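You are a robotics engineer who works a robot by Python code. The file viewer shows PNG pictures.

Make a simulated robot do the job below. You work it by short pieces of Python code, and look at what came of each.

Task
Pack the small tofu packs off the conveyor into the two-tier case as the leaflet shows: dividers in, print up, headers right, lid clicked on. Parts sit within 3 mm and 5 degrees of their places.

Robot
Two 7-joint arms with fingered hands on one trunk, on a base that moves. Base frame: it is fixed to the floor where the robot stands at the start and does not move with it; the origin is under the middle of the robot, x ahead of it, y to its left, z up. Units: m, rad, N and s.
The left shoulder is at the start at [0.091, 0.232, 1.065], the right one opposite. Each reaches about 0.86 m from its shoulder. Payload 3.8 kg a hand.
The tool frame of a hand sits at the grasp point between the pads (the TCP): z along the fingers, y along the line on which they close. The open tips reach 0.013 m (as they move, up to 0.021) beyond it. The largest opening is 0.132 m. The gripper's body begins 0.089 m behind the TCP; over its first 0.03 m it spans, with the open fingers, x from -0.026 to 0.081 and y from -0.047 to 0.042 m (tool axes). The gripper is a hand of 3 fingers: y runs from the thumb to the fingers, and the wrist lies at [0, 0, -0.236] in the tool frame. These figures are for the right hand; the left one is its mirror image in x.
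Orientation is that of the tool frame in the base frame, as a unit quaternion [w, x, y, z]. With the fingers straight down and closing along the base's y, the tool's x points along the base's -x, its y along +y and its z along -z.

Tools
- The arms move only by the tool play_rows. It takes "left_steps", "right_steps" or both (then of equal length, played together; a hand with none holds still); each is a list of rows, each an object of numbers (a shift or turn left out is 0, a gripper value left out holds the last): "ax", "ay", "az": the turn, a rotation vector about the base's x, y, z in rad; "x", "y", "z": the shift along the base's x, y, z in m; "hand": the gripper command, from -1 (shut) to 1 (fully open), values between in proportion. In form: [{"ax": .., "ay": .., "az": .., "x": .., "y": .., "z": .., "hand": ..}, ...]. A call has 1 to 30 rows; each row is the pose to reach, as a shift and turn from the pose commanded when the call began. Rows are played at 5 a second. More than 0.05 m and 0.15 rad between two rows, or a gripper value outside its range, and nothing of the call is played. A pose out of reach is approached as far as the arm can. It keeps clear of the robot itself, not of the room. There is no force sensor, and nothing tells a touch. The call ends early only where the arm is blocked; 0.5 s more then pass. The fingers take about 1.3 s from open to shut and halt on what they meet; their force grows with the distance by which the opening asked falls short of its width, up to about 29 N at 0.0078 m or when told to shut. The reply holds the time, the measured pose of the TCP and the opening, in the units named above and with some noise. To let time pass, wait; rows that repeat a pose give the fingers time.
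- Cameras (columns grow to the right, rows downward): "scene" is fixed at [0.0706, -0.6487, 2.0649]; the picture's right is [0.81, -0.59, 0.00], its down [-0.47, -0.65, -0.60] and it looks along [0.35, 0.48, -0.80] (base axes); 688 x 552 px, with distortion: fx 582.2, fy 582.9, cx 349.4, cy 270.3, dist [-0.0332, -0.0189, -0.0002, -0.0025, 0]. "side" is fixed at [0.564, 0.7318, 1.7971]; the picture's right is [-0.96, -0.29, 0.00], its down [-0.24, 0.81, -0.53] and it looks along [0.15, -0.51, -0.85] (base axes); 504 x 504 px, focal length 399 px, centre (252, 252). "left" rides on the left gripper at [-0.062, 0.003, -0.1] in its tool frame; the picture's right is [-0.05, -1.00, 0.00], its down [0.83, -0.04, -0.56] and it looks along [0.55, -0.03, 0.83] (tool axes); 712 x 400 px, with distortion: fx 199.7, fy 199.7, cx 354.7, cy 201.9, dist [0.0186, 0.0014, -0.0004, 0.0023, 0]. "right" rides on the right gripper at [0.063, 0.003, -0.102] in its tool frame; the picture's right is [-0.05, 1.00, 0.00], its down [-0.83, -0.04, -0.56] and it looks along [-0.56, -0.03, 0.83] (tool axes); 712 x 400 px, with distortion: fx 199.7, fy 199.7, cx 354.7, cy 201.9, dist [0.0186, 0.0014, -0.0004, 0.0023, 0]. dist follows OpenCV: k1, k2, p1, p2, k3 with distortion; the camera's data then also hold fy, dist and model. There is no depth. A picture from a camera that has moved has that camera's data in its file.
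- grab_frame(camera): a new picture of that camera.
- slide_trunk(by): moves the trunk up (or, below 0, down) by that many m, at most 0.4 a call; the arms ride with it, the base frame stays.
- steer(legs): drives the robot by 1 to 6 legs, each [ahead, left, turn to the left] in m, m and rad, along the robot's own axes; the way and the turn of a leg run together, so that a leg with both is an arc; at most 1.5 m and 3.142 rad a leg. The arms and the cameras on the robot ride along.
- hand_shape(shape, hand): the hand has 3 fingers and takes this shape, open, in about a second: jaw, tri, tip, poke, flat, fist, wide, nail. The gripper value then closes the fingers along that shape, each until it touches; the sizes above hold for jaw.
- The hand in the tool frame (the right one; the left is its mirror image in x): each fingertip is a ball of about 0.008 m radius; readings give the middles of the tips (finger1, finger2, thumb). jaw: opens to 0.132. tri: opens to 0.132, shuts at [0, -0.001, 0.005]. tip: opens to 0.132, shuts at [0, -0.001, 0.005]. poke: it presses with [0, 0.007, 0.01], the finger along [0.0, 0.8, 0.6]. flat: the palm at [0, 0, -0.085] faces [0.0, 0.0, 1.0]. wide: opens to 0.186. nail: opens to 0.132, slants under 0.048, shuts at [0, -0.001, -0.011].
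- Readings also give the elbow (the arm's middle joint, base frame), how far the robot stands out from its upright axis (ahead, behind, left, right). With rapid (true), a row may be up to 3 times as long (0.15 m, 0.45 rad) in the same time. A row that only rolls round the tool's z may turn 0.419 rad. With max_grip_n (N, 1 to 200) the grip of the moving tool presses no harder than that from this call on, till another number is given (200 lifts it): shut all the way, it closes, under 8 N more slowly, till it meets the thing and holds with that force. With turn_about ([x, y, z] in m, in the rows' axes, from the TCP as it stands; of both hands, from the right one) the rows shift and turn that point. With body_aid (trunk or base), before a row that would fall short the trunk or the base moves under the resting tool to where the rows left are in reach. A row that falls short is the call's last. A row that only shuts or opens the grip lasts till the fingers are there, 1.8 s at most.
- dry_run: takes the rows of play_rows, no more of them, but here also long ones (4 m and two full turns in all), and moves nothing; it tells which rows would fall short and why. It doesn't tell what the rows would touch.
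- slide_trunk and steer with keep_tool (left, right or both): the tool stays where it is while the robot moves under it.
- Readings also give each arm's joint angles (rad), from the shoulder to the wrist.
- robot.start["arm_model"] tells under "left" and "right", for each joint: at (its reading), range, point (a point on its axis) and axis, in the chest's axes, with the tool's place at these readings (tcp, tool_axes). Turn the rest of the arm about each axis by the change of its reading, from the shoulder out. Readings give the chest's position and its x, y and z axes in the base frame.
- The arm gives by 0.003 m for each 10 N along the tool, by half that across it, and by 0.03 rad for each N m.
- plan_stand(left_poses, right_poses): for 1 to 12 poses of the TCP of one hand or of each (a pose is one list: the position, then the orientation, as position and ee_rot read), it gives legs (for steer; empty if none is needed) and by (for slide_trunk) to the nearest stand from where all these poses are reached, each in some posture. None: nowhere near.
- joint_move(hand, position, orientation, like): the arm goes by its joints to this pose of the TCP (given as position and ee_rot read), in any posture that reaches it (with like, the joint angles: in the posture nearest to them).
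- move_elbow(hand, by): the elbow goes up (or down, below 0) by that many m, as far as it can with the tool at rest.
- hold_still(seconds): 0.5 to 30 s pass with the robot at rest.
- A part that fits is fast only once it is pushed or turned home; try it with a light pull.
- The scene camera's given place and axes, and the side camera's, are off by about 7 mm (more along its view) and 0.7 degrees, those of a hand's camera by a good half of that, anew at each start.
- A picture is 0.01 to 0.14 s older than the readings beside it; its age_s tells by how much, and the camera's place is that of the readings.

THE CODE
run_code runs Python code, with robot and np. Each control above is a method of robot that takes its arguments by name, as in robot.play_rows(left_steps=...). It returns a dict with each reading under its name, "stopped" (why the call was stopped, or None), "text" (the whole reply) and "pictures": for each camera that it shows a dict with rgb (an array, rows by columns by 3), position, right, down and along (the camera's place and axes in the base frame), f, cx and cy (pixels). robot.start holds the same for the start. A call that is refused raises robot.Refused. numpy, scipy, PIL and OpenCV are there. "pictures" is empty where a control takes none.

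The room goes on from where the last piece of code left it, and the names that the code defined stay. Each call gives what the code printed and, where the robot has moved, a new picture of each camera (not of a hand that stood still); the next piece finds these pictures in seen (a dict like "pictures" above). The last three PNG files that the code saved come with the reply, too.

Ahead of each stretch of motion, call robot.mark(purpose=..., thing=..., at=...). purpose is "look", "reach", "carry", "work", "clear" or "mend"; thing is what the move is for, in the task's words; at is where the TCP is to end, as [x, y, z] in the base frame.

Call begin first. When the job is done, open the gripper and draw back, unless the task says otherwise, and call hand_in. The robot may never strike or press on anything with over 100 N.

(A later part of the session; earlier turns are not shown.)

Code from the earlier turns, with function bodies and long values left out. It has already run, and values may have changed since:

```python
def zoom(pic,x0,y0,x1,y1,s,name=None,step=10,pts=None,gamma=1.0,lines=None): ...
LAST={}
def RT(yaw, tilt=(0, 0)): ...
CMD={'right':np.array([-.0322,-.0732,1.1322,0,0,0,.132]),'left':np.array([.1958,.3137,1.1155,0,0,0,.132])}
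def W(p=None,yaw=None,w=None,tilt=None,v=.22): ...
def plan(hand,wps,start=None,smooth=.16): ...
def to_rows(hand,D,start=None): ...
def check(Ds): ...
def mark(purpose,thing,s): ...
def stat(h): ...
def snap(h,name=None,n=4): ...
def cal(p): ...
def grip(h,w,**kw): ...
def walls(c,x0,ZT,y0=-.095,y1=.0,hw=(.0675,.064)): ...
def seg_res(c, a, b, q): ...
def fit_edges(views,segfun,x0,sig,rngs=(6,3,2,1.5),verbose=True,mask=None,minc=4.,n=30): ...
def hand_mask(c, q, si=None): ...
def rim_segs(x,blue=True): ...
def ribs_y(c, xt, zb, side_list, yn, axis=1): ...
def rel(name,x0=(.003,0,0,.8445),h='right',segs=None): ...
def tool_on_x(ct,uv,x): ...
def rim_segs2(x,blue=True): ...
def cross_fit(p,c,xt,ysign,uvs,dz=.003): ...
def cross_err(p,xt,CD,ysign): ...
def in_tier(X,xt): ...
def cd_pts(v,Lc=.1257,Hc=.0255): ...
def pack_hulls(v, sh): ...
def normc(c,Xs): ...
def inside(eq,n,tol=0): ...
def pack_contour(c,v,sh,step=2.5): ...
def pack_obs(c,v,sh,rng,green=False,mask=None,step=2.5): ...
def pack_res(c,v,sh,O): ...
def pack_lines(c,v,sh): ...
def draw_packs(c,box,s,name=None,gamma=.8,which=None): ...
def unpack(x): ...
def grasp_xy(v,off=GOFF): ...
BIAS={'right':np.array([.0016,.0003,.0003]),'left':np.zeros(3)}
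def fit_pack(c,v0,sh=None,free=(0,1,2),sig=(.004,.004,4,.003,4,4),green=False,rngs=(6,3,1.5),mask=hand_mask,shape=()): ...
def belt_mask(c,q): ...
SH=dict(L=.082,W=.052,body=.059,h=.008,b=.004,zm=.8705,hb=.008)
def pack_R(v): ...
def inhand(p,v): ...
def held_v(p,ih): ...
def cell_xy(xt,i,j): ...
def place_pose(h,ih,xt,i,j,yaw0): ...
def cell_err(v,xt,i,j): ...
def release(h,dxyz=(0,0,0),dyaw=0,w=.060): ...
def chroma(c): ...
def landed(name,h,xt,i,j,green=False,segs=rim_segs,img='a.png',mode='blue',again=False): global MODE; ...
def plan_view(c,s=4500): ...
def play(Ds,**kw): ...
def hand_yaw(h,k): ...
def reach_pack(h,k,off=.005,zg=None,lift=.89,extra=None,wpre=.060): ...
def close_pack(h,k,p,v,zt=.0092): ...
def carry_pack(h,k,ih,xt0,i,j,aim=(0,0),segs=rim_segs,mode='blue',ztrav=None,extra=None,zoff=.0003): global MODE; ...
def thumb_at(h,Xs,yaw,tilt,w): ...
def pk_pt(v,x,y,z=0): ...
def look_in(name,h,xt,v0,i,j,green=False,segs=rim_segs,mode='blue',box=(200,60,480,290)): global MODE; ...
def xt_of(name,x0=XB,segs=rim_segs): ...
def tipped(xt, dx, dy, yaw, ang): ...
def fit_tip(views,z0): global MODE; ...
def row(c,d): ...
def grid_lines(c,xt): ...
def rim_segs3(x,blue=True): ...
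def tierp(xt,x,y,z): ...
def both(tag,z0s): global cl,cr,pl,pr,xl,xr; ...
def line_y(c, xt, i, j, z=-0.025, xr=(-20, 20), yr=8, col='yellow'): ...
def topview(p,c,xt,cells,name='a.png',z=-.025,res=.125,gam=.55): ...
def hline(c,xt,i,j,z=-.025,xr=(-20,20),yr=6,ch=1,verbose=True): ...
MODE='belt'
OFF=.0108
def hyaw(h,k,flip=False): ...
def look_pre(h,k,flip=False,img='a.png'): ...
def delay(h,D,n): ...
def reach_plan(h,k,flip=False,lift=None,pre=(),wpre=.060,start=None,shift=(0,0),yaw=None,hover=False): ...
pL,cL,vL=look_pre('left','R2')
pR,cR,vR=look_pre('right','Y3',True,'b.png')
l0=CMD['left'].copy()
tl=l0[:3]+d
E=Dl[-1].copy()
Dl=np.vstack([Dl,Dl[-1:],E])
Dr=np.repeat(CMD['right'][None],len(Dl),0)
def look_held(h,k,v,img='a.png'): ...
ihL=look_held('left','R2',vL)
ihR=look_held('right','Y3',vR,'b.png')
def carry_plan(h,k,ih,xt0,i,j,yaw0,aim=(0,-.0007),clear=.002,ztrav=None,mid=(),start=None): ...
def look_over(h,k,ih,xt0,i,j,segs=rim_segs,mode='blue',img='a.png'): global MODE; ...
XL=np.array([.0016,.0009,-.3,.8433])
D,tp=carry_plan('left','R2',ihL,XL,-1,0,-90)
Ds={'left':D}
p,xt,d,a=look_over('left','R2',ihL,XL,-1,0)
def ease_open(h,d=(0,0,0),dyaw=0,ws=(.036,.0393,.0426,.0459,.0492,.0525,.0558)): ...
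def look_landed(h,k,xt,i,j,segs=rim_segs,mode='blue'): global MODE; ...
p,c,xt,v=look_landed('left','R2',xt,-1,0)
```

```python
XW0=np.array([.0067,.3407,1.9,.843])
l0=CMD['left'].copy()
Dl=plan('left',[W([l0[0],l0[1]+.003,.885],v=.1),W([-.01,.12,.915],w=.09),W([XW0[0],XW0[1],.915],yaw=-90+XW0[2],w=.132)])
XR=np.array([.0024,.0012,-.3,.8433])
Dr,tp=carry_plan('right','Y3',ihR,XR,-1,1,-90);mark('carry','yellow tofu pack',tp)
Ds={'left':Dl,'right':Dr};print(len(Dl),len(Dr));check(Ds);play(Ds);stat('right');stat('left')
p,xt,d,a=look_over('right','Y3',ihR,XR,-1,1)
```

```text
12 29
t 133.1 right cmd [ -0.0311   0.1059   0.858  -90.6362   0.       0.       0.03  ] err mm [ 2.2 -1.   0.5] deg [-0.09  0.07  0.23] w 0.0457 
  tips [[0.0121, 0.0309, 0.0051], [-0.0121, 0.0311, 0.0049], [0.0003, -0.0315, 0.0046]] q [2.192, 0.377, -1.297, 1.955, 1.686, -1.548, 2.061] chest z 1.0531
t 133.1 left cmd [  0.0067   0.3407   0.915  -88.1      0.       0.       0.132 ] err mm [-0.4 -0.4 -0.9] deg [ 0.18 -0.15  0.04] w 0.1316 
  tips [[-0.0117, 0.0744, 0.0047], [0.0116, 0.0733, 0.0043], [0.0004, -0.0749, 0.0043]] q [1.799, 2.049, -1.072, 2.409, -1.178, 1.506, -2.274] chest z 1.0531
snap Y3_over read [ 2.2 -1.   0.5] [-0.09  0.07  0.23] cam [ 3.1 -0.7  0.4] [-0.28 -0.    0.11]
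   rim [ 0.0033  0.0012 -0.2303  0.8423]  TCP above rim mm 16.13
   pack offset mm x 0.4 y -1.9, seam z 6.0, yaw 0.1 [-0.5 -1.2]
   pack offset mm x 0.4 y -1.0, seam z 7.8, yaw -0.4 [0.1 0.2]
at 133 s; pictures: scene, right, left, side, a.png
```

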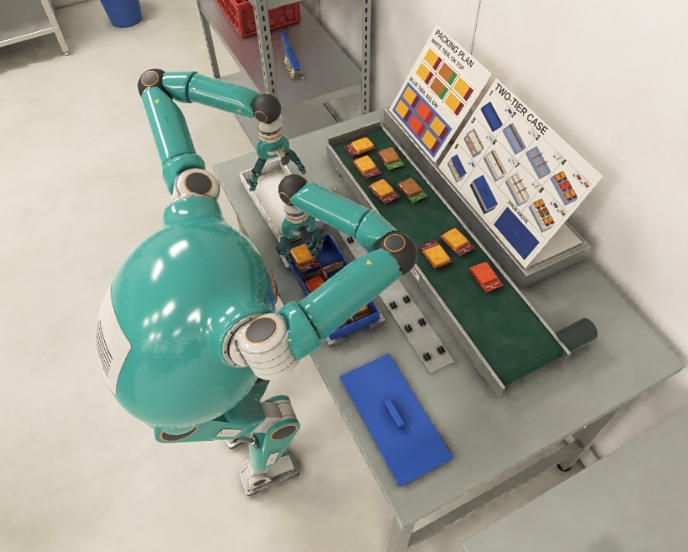

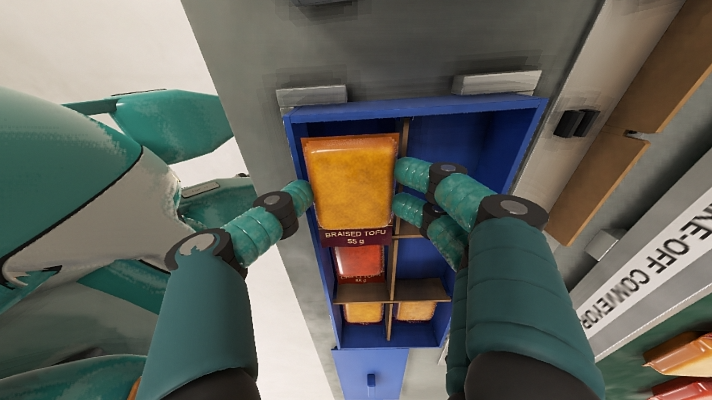

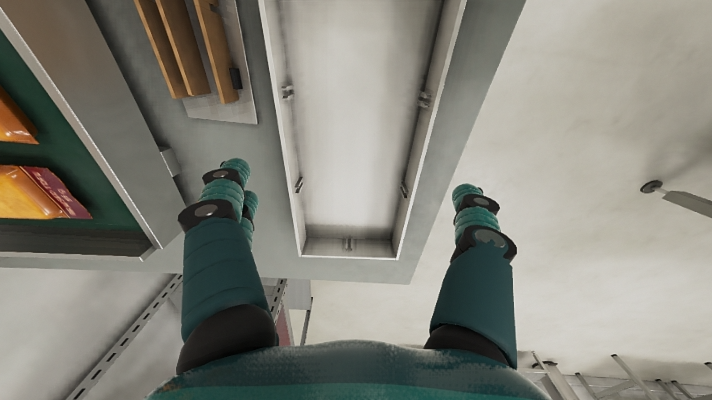

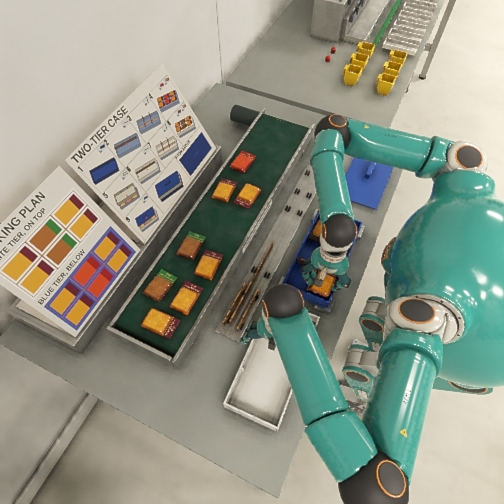

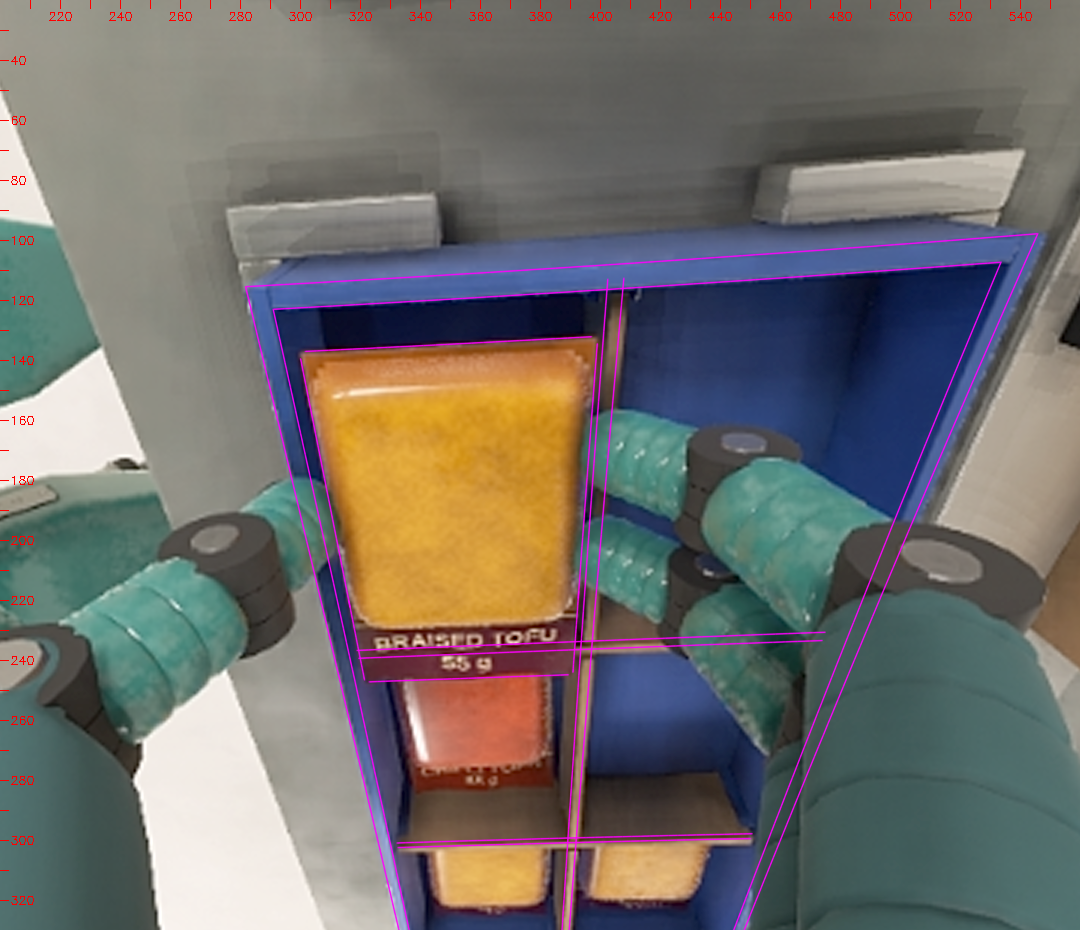

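```python
ease_open('right',(-.3,.4,-.5))
p,c,xt,v=look_landed('right','Y3',xt,-1,1)
```

```text
took 1.9 s, w 0.0553
snap Y3_in read [ 2.  -1.  -1.3] [-0.09  0.07  0.23] cam [ 3.3 -1.3 -1.1] [-0.23 -0.02  0.19]
   rim [ 0.0033  0.0003 -0.2081  0.842 ]  TCP above rim mm 13.84
   n 86 res 0.29
   pack offset mm x 1.2 y -1.5, seam z -24.8, yaw -0.6 []
at 135 s; pictures: scene, right, side, b.png, a.png
```

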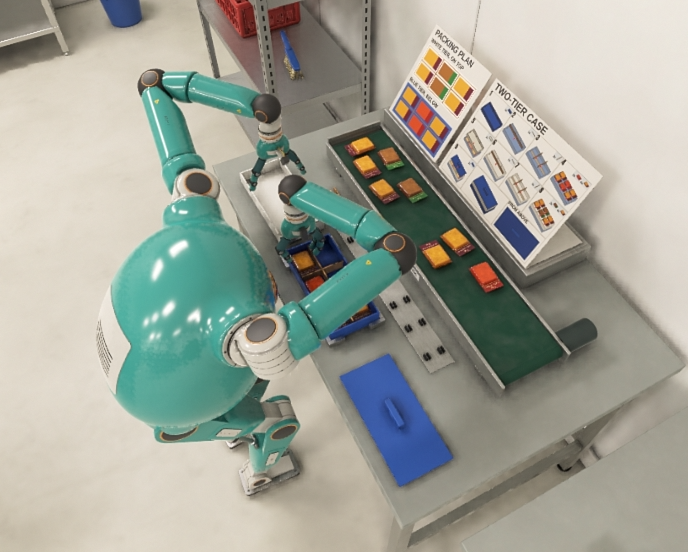

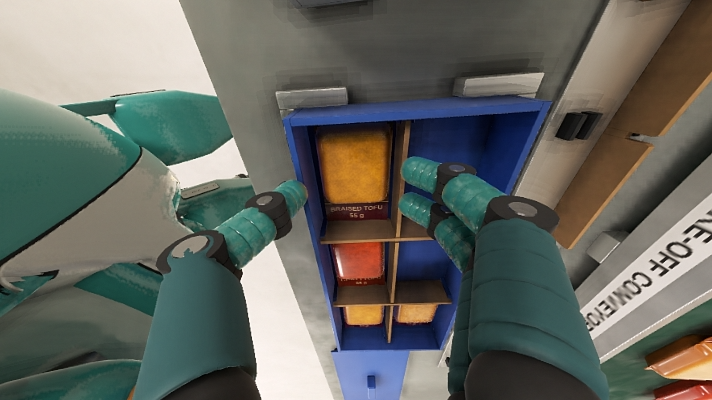

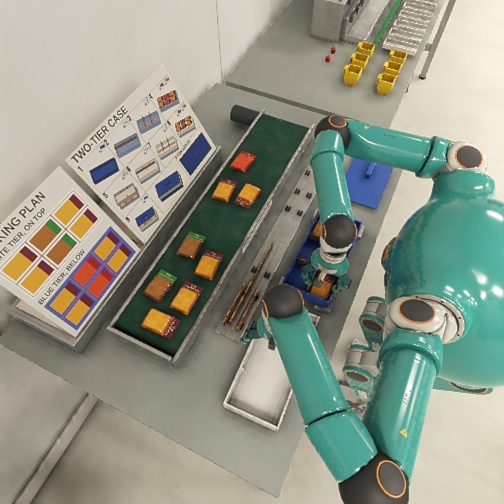

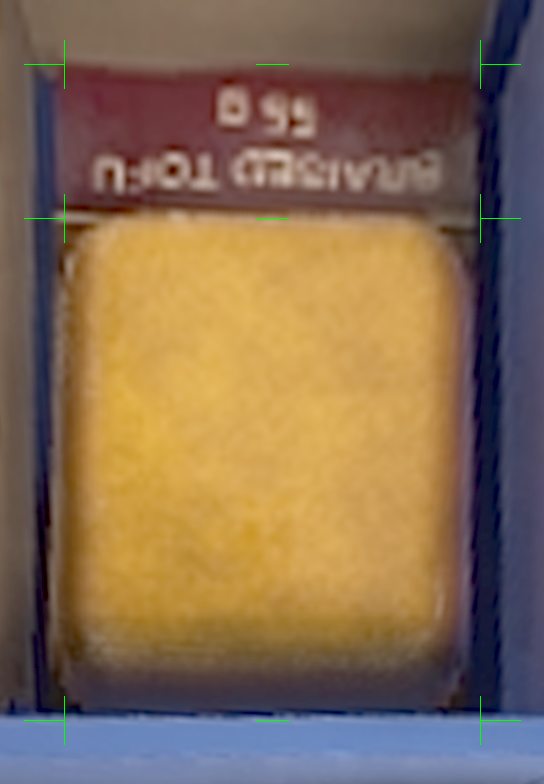

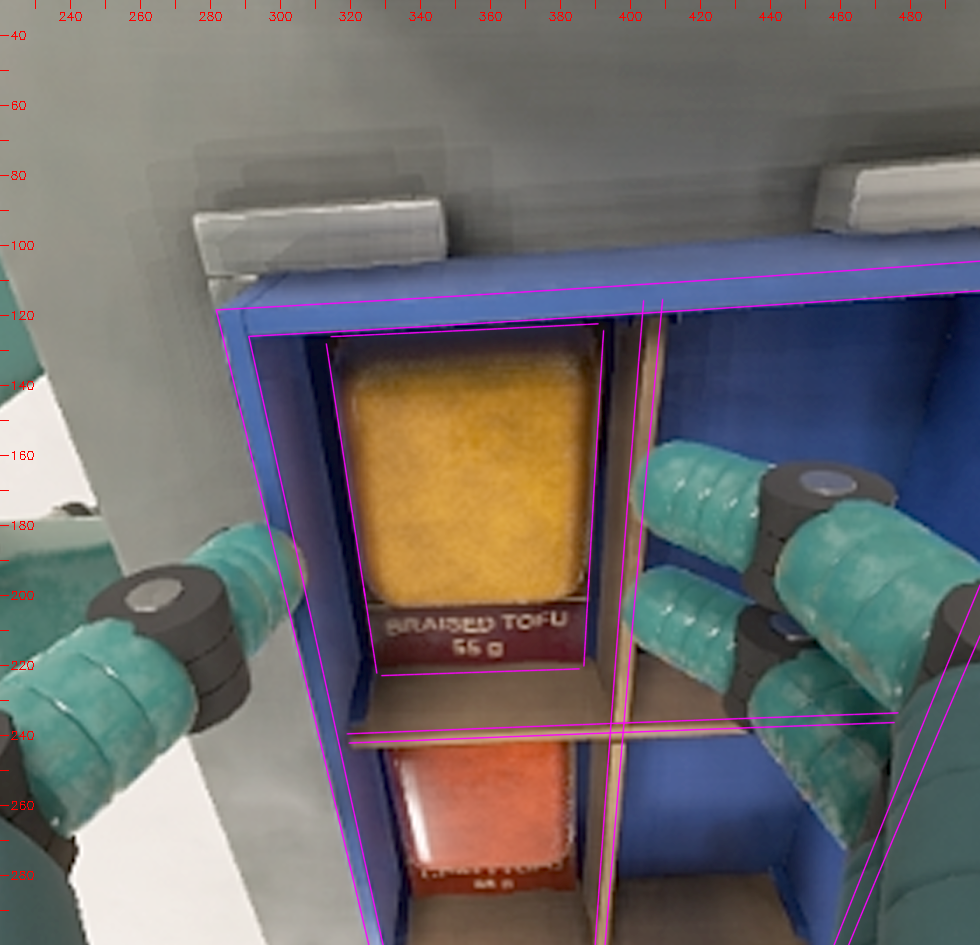

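```python
def close_at(h,k,p,v,flip=False,zt=.0088):
    ih=inhand(p,v);D=CMD[h].copy();sx=(1 if h=='right' else -1)*(-1 if flip else 1)
    e=np.array([ih[0][0]-sx*(OFF-.0004),ih[0][1]+.0005,ih[0][2]-zt]);e[np.abs(e)<[.0015,.0012,.0015]]=0;d=RT(D[3])@e
    if np.any(e):
        D[:3]+=d;E=D.copy();E[6]=.030;play({h:np.array([D,D,E])},max_grip_n=8)
    else:grip(h,.030,max_grip_n=8)
    stat(h);return look_held(h,k,v,'b.png')
r0=CMD['right'].copy()
D,g=reach_plan('right','Y4',pre=[W([r0[0]+.002,r0[1],.885],v=.12),W([.08,.05,.918],v=.23)],wpre=.059)
mark('reach','yellow tofu pack',g);Ds={'right':D};check(Ds);play(Ds);stat('right')
p,c,v=look_pre('right','Y4')
ih0=inhand(p,v)[0]
assert abs(ih0[1])<.004 and abs(ih0[0]-OFF)<.005 and abs(ih0[2]-.009)<.004
ihR=close_at('right','Y4',p,v)
```

```text
t 138.3 right cmd [  0.2738  -0.0785   0.8797 -91.2595   0.       0.       0.059 ] err mm [ 2.5 -0.4  0.3] deg [-0.09  0.08 -0.13] w 0.0584 
  tips [[0.0121, 0.0375, 0.0057], [-0.0119, 0.0362, 0.0041], [0.0003, -0.0381, 0.0047]] q [2.082, 0.775, -1.274, 1.271, 1.651, -1.656, 0.986] chest z 1.0479
snap Y4_pre read [ 2.5 -0.4  0.3] [-0.09  0.08 -0.13] cam [3.2 0.5 0.6] [-0.14  0.03 -0.06]
   pack in tool mm [9.9 0.3 9.7] yaw diff 0.3 110 0.11
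t 139.3 right cmd [  0.2738  -0.0785   0.8797 -91.2595   0.       0.       0.03  ] err mm [ 2.4 -0.3  0.1] deg [-0.09  0.08 -0.13] w 0.046 
  tips [[0.0117, 0.0312, 0.0044], [-0.0122, 0.0309, 0.0052], [0.0003, -0.0322, 0.0039]] q [2.082, 0.773, -1.274, 1.271, 1.651, -1.656, 0.986] chest z 1.0479
snap Y4_held read [ 2.4 -0.3  0.1] [-0.09  0.08 -0.13] cam [3.2 0.6 0.4] [-0.15  0.02 -0.07]
   held: in tool mm [10.   0.8  8.5] tilt [-0.4 -1.7] 127 0.08
at 139 s; pictures: scene, right, side, a.png, b.png
```

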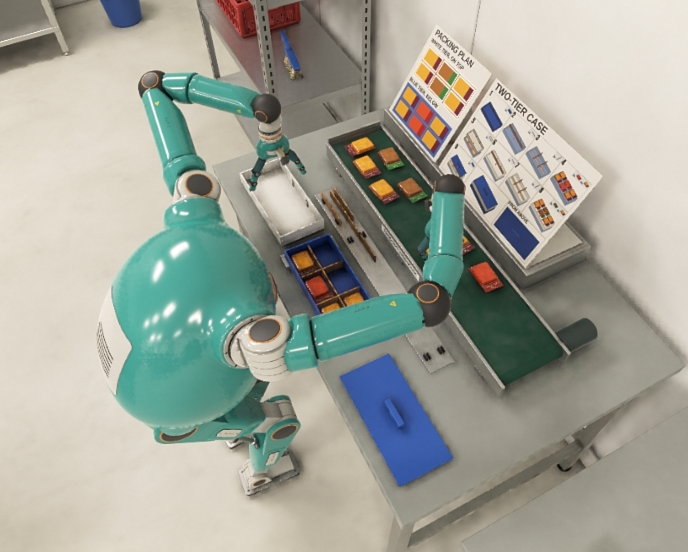

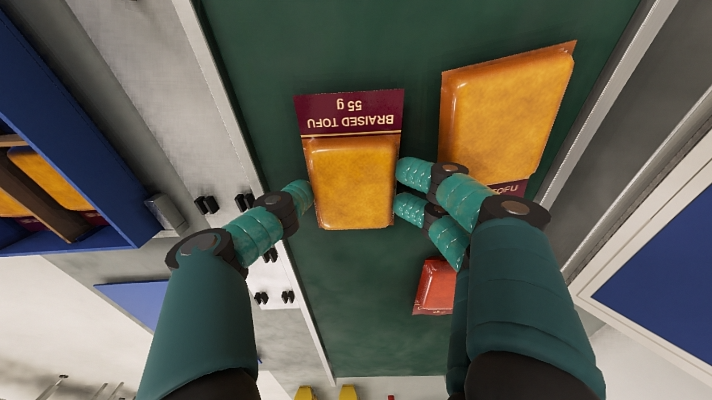

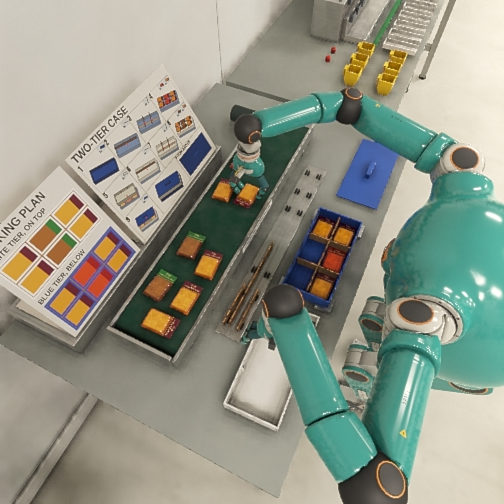

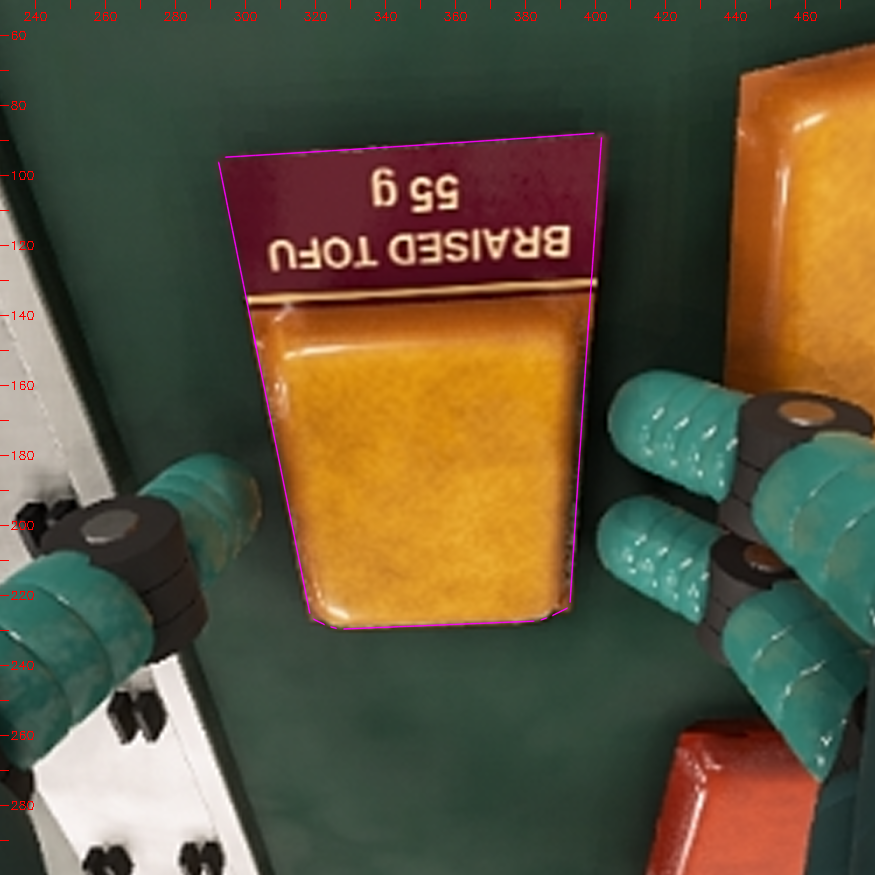

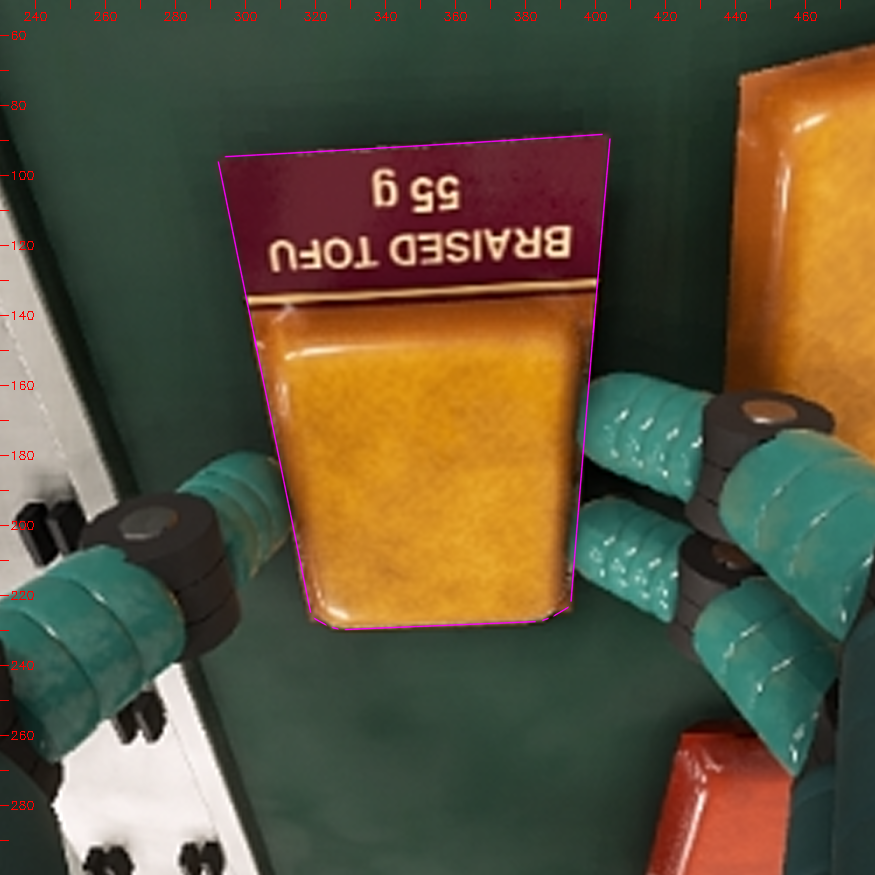

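```python
D,tp=carry_plan('right','Y4',ihR,XR,1,1,90);mark('carry','yellow tofu pack',tp)
Ds={'right':D};print(len(D));check(Ds);play(Ds);stat('right')
p,xt,d,a=look_over('right','Y4',ihR,XR,1,1)
```

```text
30
right hand would fall short: row 27, 28, 29, 30 (row 27: joint 1, 7 at its end (1 is at the shoulder); short by 0.006 m and 1.449 rad; another posture of the arm reaches the last pose; with body_aid the robot looks for a place from which the rows are in reach)
right fingertips at the last pose, as now bent (base frame): [[0.556, 0.185, 0.853], [0.56, 0.208, 0.853], [0.62, 0.186, 0.854]]
Traceback (most recent call last):
  File "code113", line 2, in <module>
    Ds={'right':D};print(len(D));check(Ds);play(Ds);stat('right')
                                 ~~~~~^^^^
  File "code21", line 47, in check
    if 'short' in t: print(t);raise RuntimeError('out of reach')
                              ^^^^^^^^^^^^^^^^^^^^^^^^^^^^^^^^^^
RuntimeError: out of reach
at 139 s; pictures: scene, side
```

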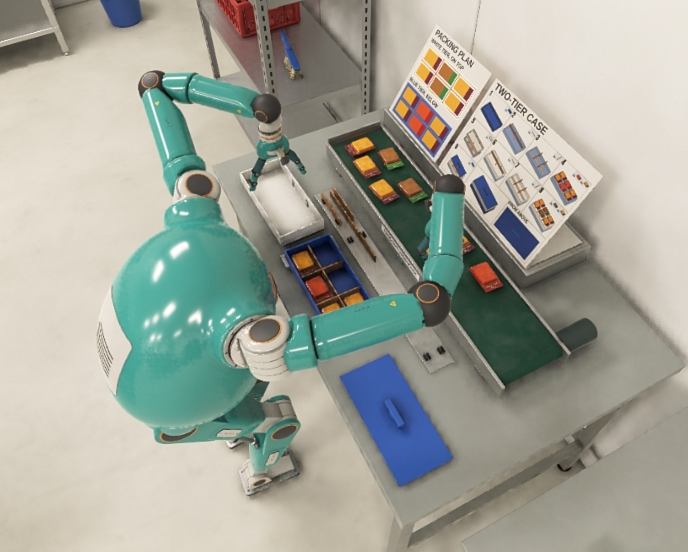

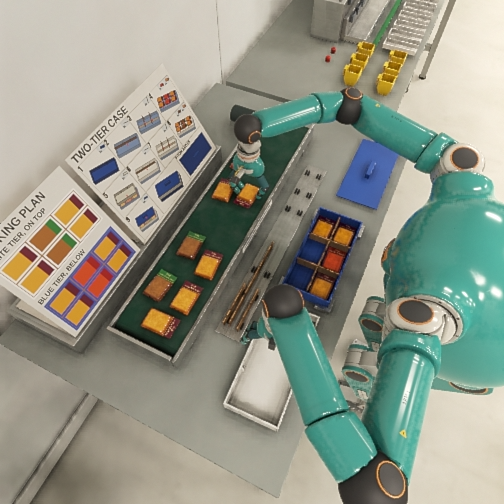

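```python
_to_rows=to_rows
def to_rows(hand,D,start=None):
    rows=_to_rows(hand,D,start);prev=np.zeros(3)
    for r in rows:
        a=np.array([r.get(k,0.) for k in('ax','ay','az')]);n=np.linalg.norm(a)
        if n>1e-6:
            b=a*(1-2*np.pi/n)
            if np.linalg.norm(b-prev)<np.linalg.norm(a-prev):a=b
        r['ax'],r['ay'],r['az']=map(float,a);prev=a
    return rows
Ds={'right':D};check(Ds);play(Ds);stat('right')
p,xt,d,a=look_over('right','Y4',ihR,XR,1,1)
```

```text
t 145.7 right cmd [ 0.0346  0.1051  0.858  89.7642  0.      0.      0.03  ] err mm [1.3 1.3 0.7] deg [-0.09  0.07 -0.1 ] w 0.0456 
  tips [[0.0117, 0.0312, 0.0044], [-0.0122, 0.0309, 0.0052], [0.0003, -0.0322, 0.0039]] q [2.073, 0.393, -1.197, 1.791, 1.597, -1.681, -1.29] chest z 1.05
snap Y4_over read [1.3 1.3 0.7] [-0.09  0.07 -0.1 ] cam [2.  0.9 0.6] [-0.03 -0.05 -0.07]
   rim [ 0.002   0.0015 -0.127   0.8443]  TCP above rim mm 14.29
   pack offset mm x 0.7 y -0.3, seam z 5.8, yaw -0.3 [-0.3 -1.9]
   pack offset mm x 1.3 y -0.5, seam z 5.9, yaw -0.4 [-0.3 -1.7]
at 146 s; pictures: scene, right, side, a.png
```

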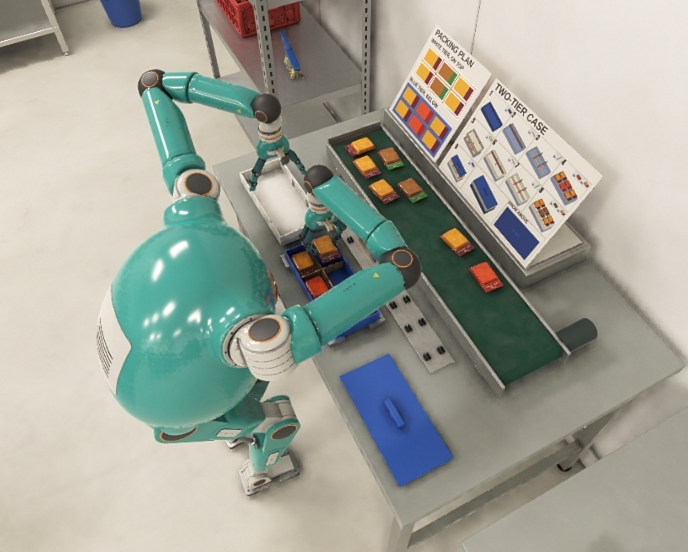

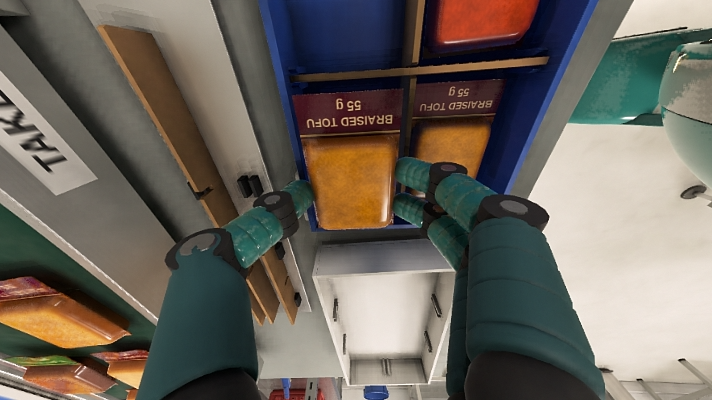

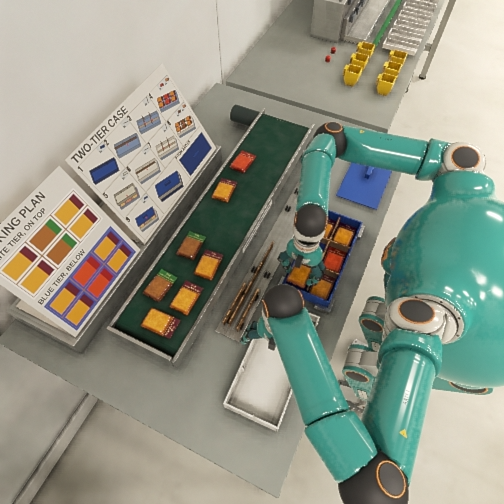

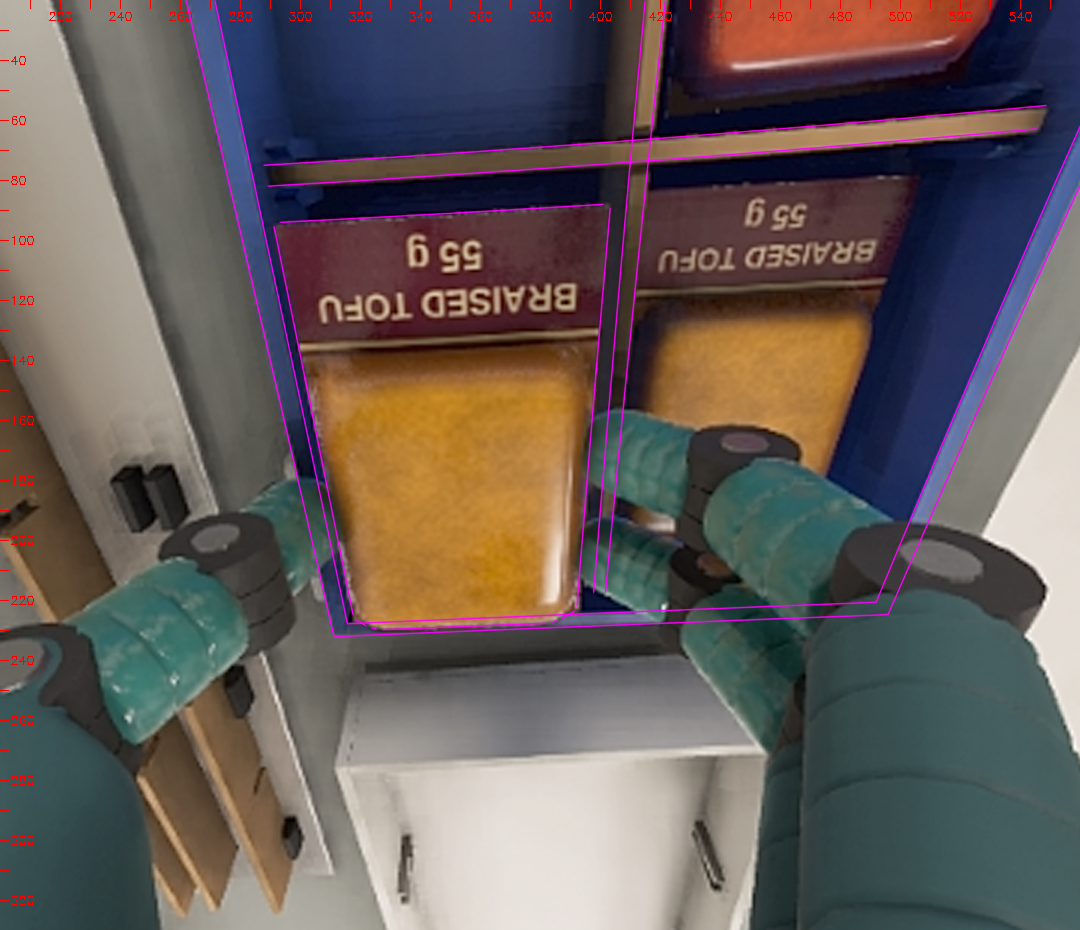

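```python
ease_open('right',(-1.1,-.4,0))
p,c,xt,v=look_landed('right','Y4',xt,1,1);topview(p,c,xt,[(1,1),(-1,1)],'b.png')
```

```text
took 1.9 s, w 0.0544
snap Y4_in read [ 0.7 -0.2  0.1] [-0.15 -0.17 -0.26] cam [ 1.8 -0.2  0.2] [-0.04 -0.09 -0.04]
   rim [ 0.002   0.0009 -0.218   0.8436]  TCP above rim mm 14.08
   n 123 res 0.18
   pack offset mm x -0.5 y 0.6, seam z -24.8, yaw -1.5 []
at 148 s; pictures: scene, right, side, a.png, b.png
```

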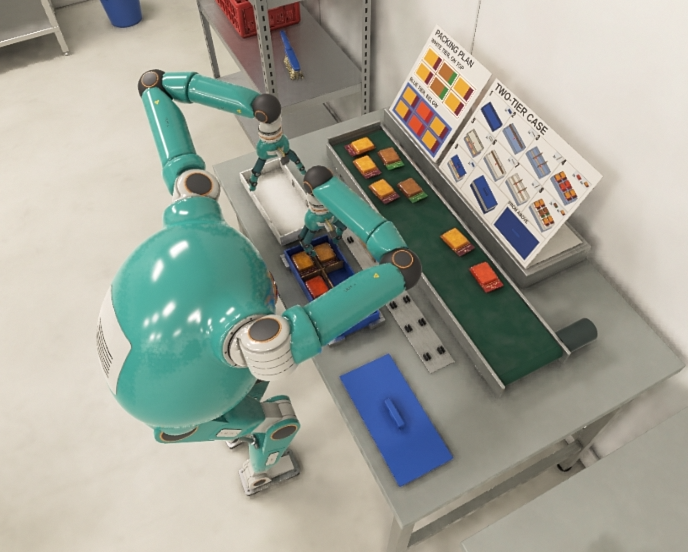

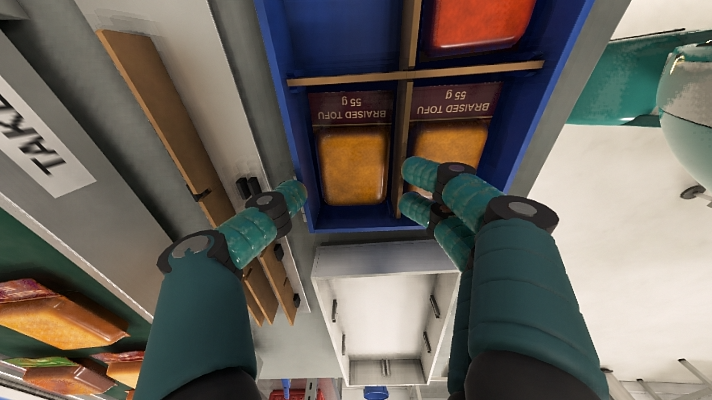

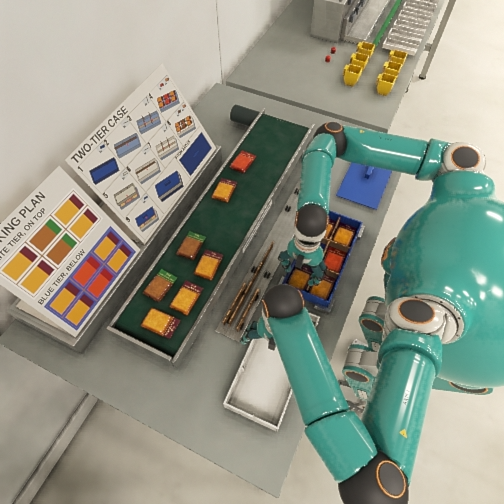

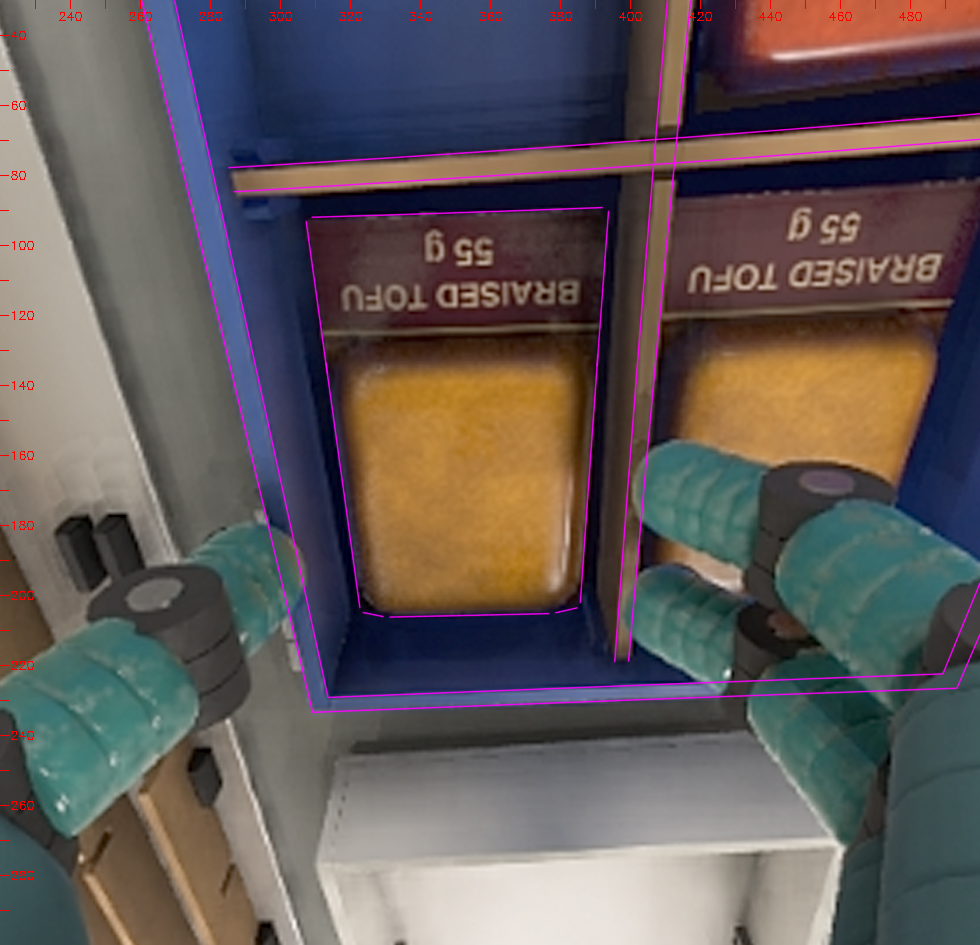

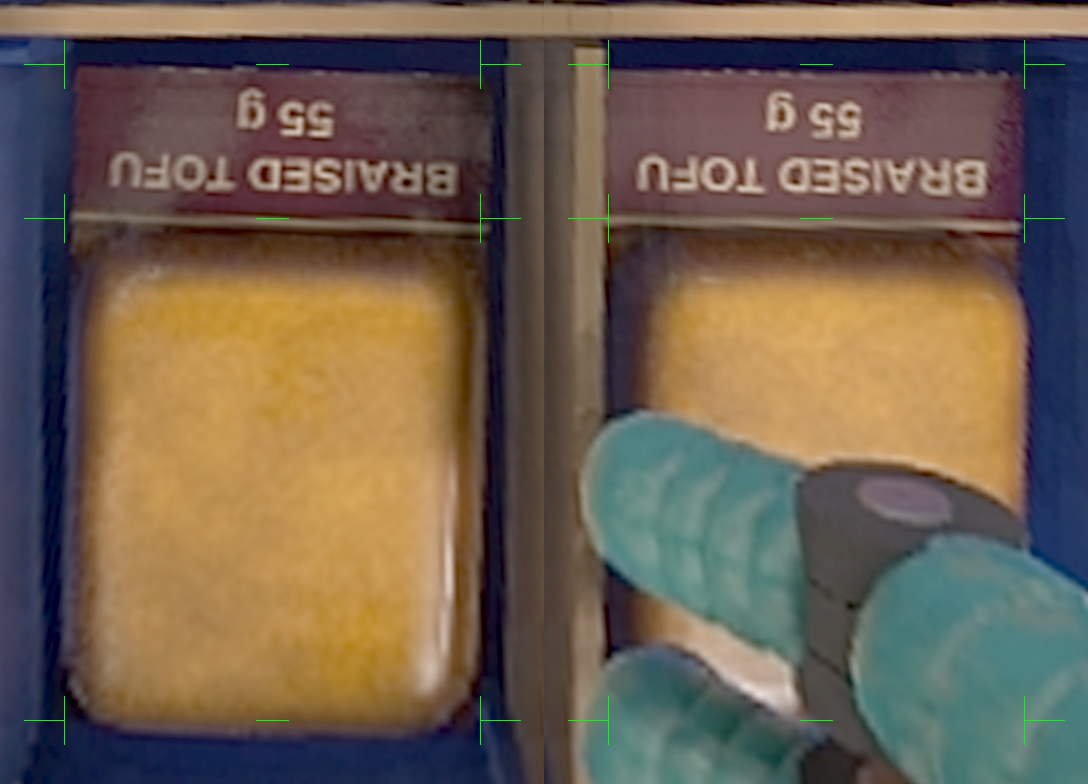

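```python
r0=CMD['right'].copy()
D,g=reach_plan('right','R1',pre=[W([r0[0]+.002,r0[1],.885],v=.12),W([.12,.03,.918],v=.23)])
mark('reach','red tofu pack',g);Ds={'right':D};check(Ds);play(Ds);stat('right')
p,c,v=look_pre('right','R1')
ih0=inhand(p,v)[0]
assert abs(ih0[1])<.004 and abs(ih0[0]-OFF)<.005 and abs(ih0[2]-.009)<.004
ihR=close_at('right','R1',p,v)
```

```text
t 151.1 right cmd [ 0.3485 -0.1806  0.8797 84.7463  0.      0.      0.06  ] err mm [ 3.4 -1.4  0.8] deg [0.07 0.25 0.12] w 0.0589 
  tips [[0.0124, 0.037, 0.0051], [-0.0119, 0.0369, 0.0054], [-0.0014, -0.039, 0.0042]] q [2.025, 0.766, -1.185, 0.853, 1.534, -1.7, -2.519] chest z 1.0511
snap R1_pre read [ 3.4 -1.4  0.8] [0.07 0.25 0.12] cam [ 2.5 -2.8  0.9] [-0.06  0.04  0.24]
   pack in tool mm [ 7.8 -0.7 10.5] yaw diff 1.9 125 0.17
t 152.7 right cmd [ 0.3487 -0.178   0.878  84.7463  0.      0.      0.03  ] err mm [ 2.9 -0.4  1.3] deg [0.07 0.25 0.12] w 0.0467 
  tips [[0.0119, 0.0312, 0.005], [-0.0123, 0.0309, 0.0046], [0.0002, -0.0326, 0.0043]] q [2.023, 0.757, -1.185, 0.848, 1.532, -1.696, -2.515] chest z 1.0511
snap R1_held read [ 2.9 -0.4  1.3] [0.07 0.25 0.12] cam [ 3.4 -0.4  1.6] [0.02 0.05 0.18]
   held: in tool mm [11.4  0.3  6.4] tilt [-0.5 -1.4] 120 0.08
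at 153 s; pictures: scene, right, side, a.png, b.png
```

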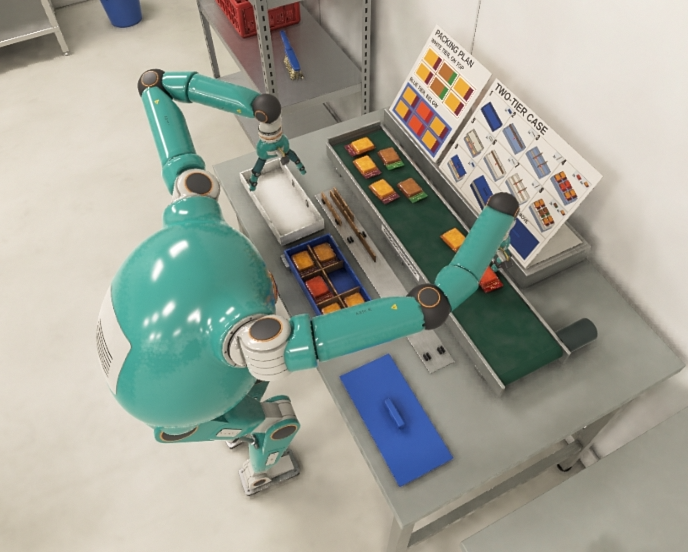

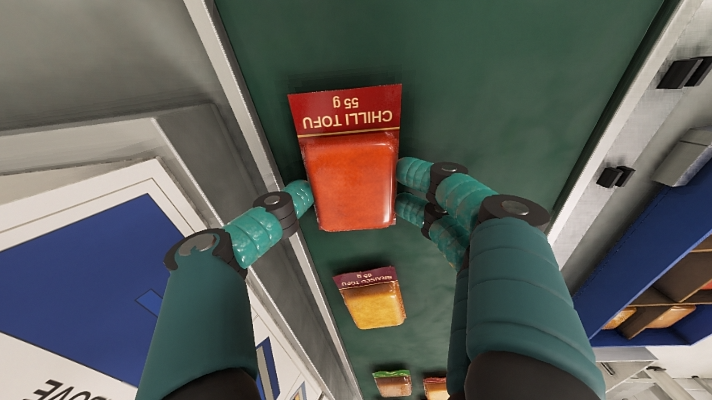

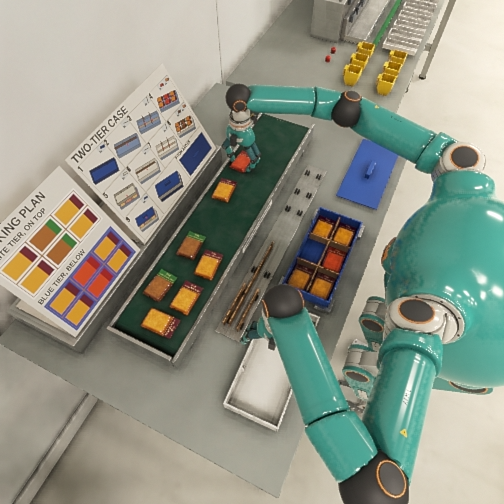

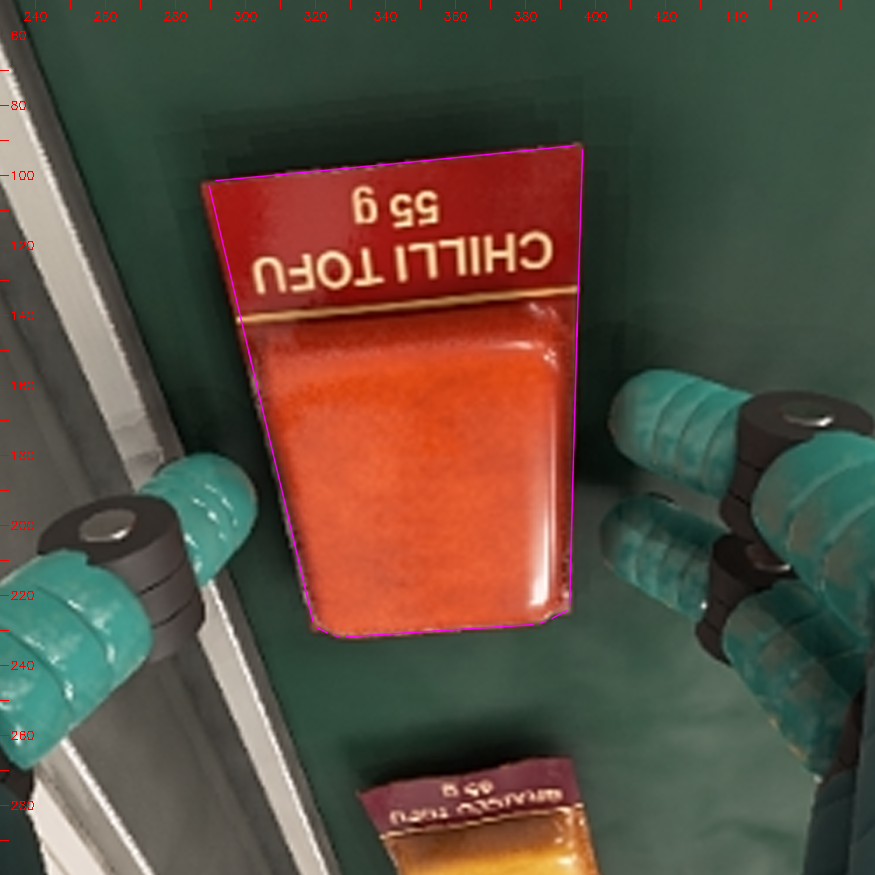

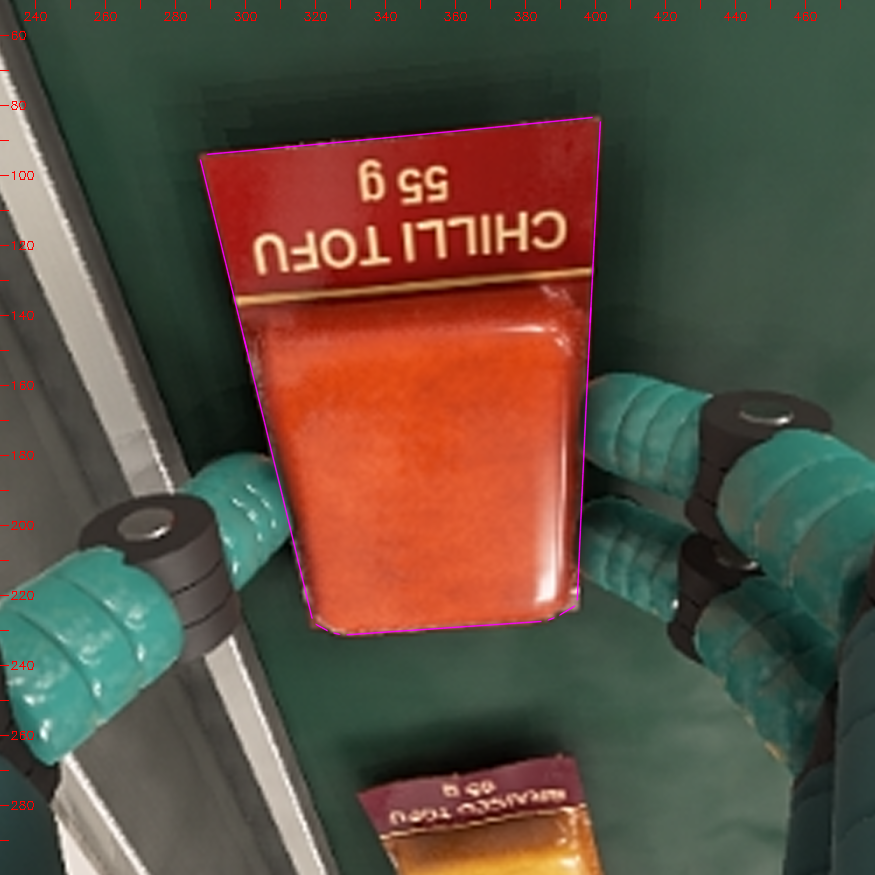

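```python
D,tp=carry_plan('right','R1',ihR,XR,1,0,90,aim=(-.0004,-.0012));mark('carry','red tofu pack',tp)
Ds={'right':D};check(Ds);play(Ds);stat('right')
p,xt,d,a=look_over('right','R1',ihR,XR,1,0)
```

```text
t 156.2 right cmd [ 0.0336  0.0109  0.858  87.9823  0.      0.      0.03  ] err mm [ 2.1 -0.8  0.1] deg [ 0.24  0.1  -0.27] w 0.0459 
  tips [[0.0119, 0.0312, 0.005], [-0.0123, 0.0309, 0.0046], [0.0002, -0.0326, 0.0043]] q [2.039, 0.695, -1.21, 2.084, 1.662, -1.628, -1.26] chest z 1.0495
snap R1_over read [ 2.1 -0.8  0.1] [ 0.24  0.1  -0.27] cam [ 3.2  1.1 -0.1] [ 0.26  0.1  -0.26]
   rim [ 0.0025 -0.     -0.1837  0.8441]  TCP above rim mm 13.86
   pack offset mm x 0.4 y -0.2, seam z 7.4, yaw -0.4 [-0.6 -1.2]
   pack offset mm x 0.9 y -0.1, seam z 7.7, yaw -0.6 [-1.5 -1.1]
at 156 s; pictures: scene, right, side, a.png
```

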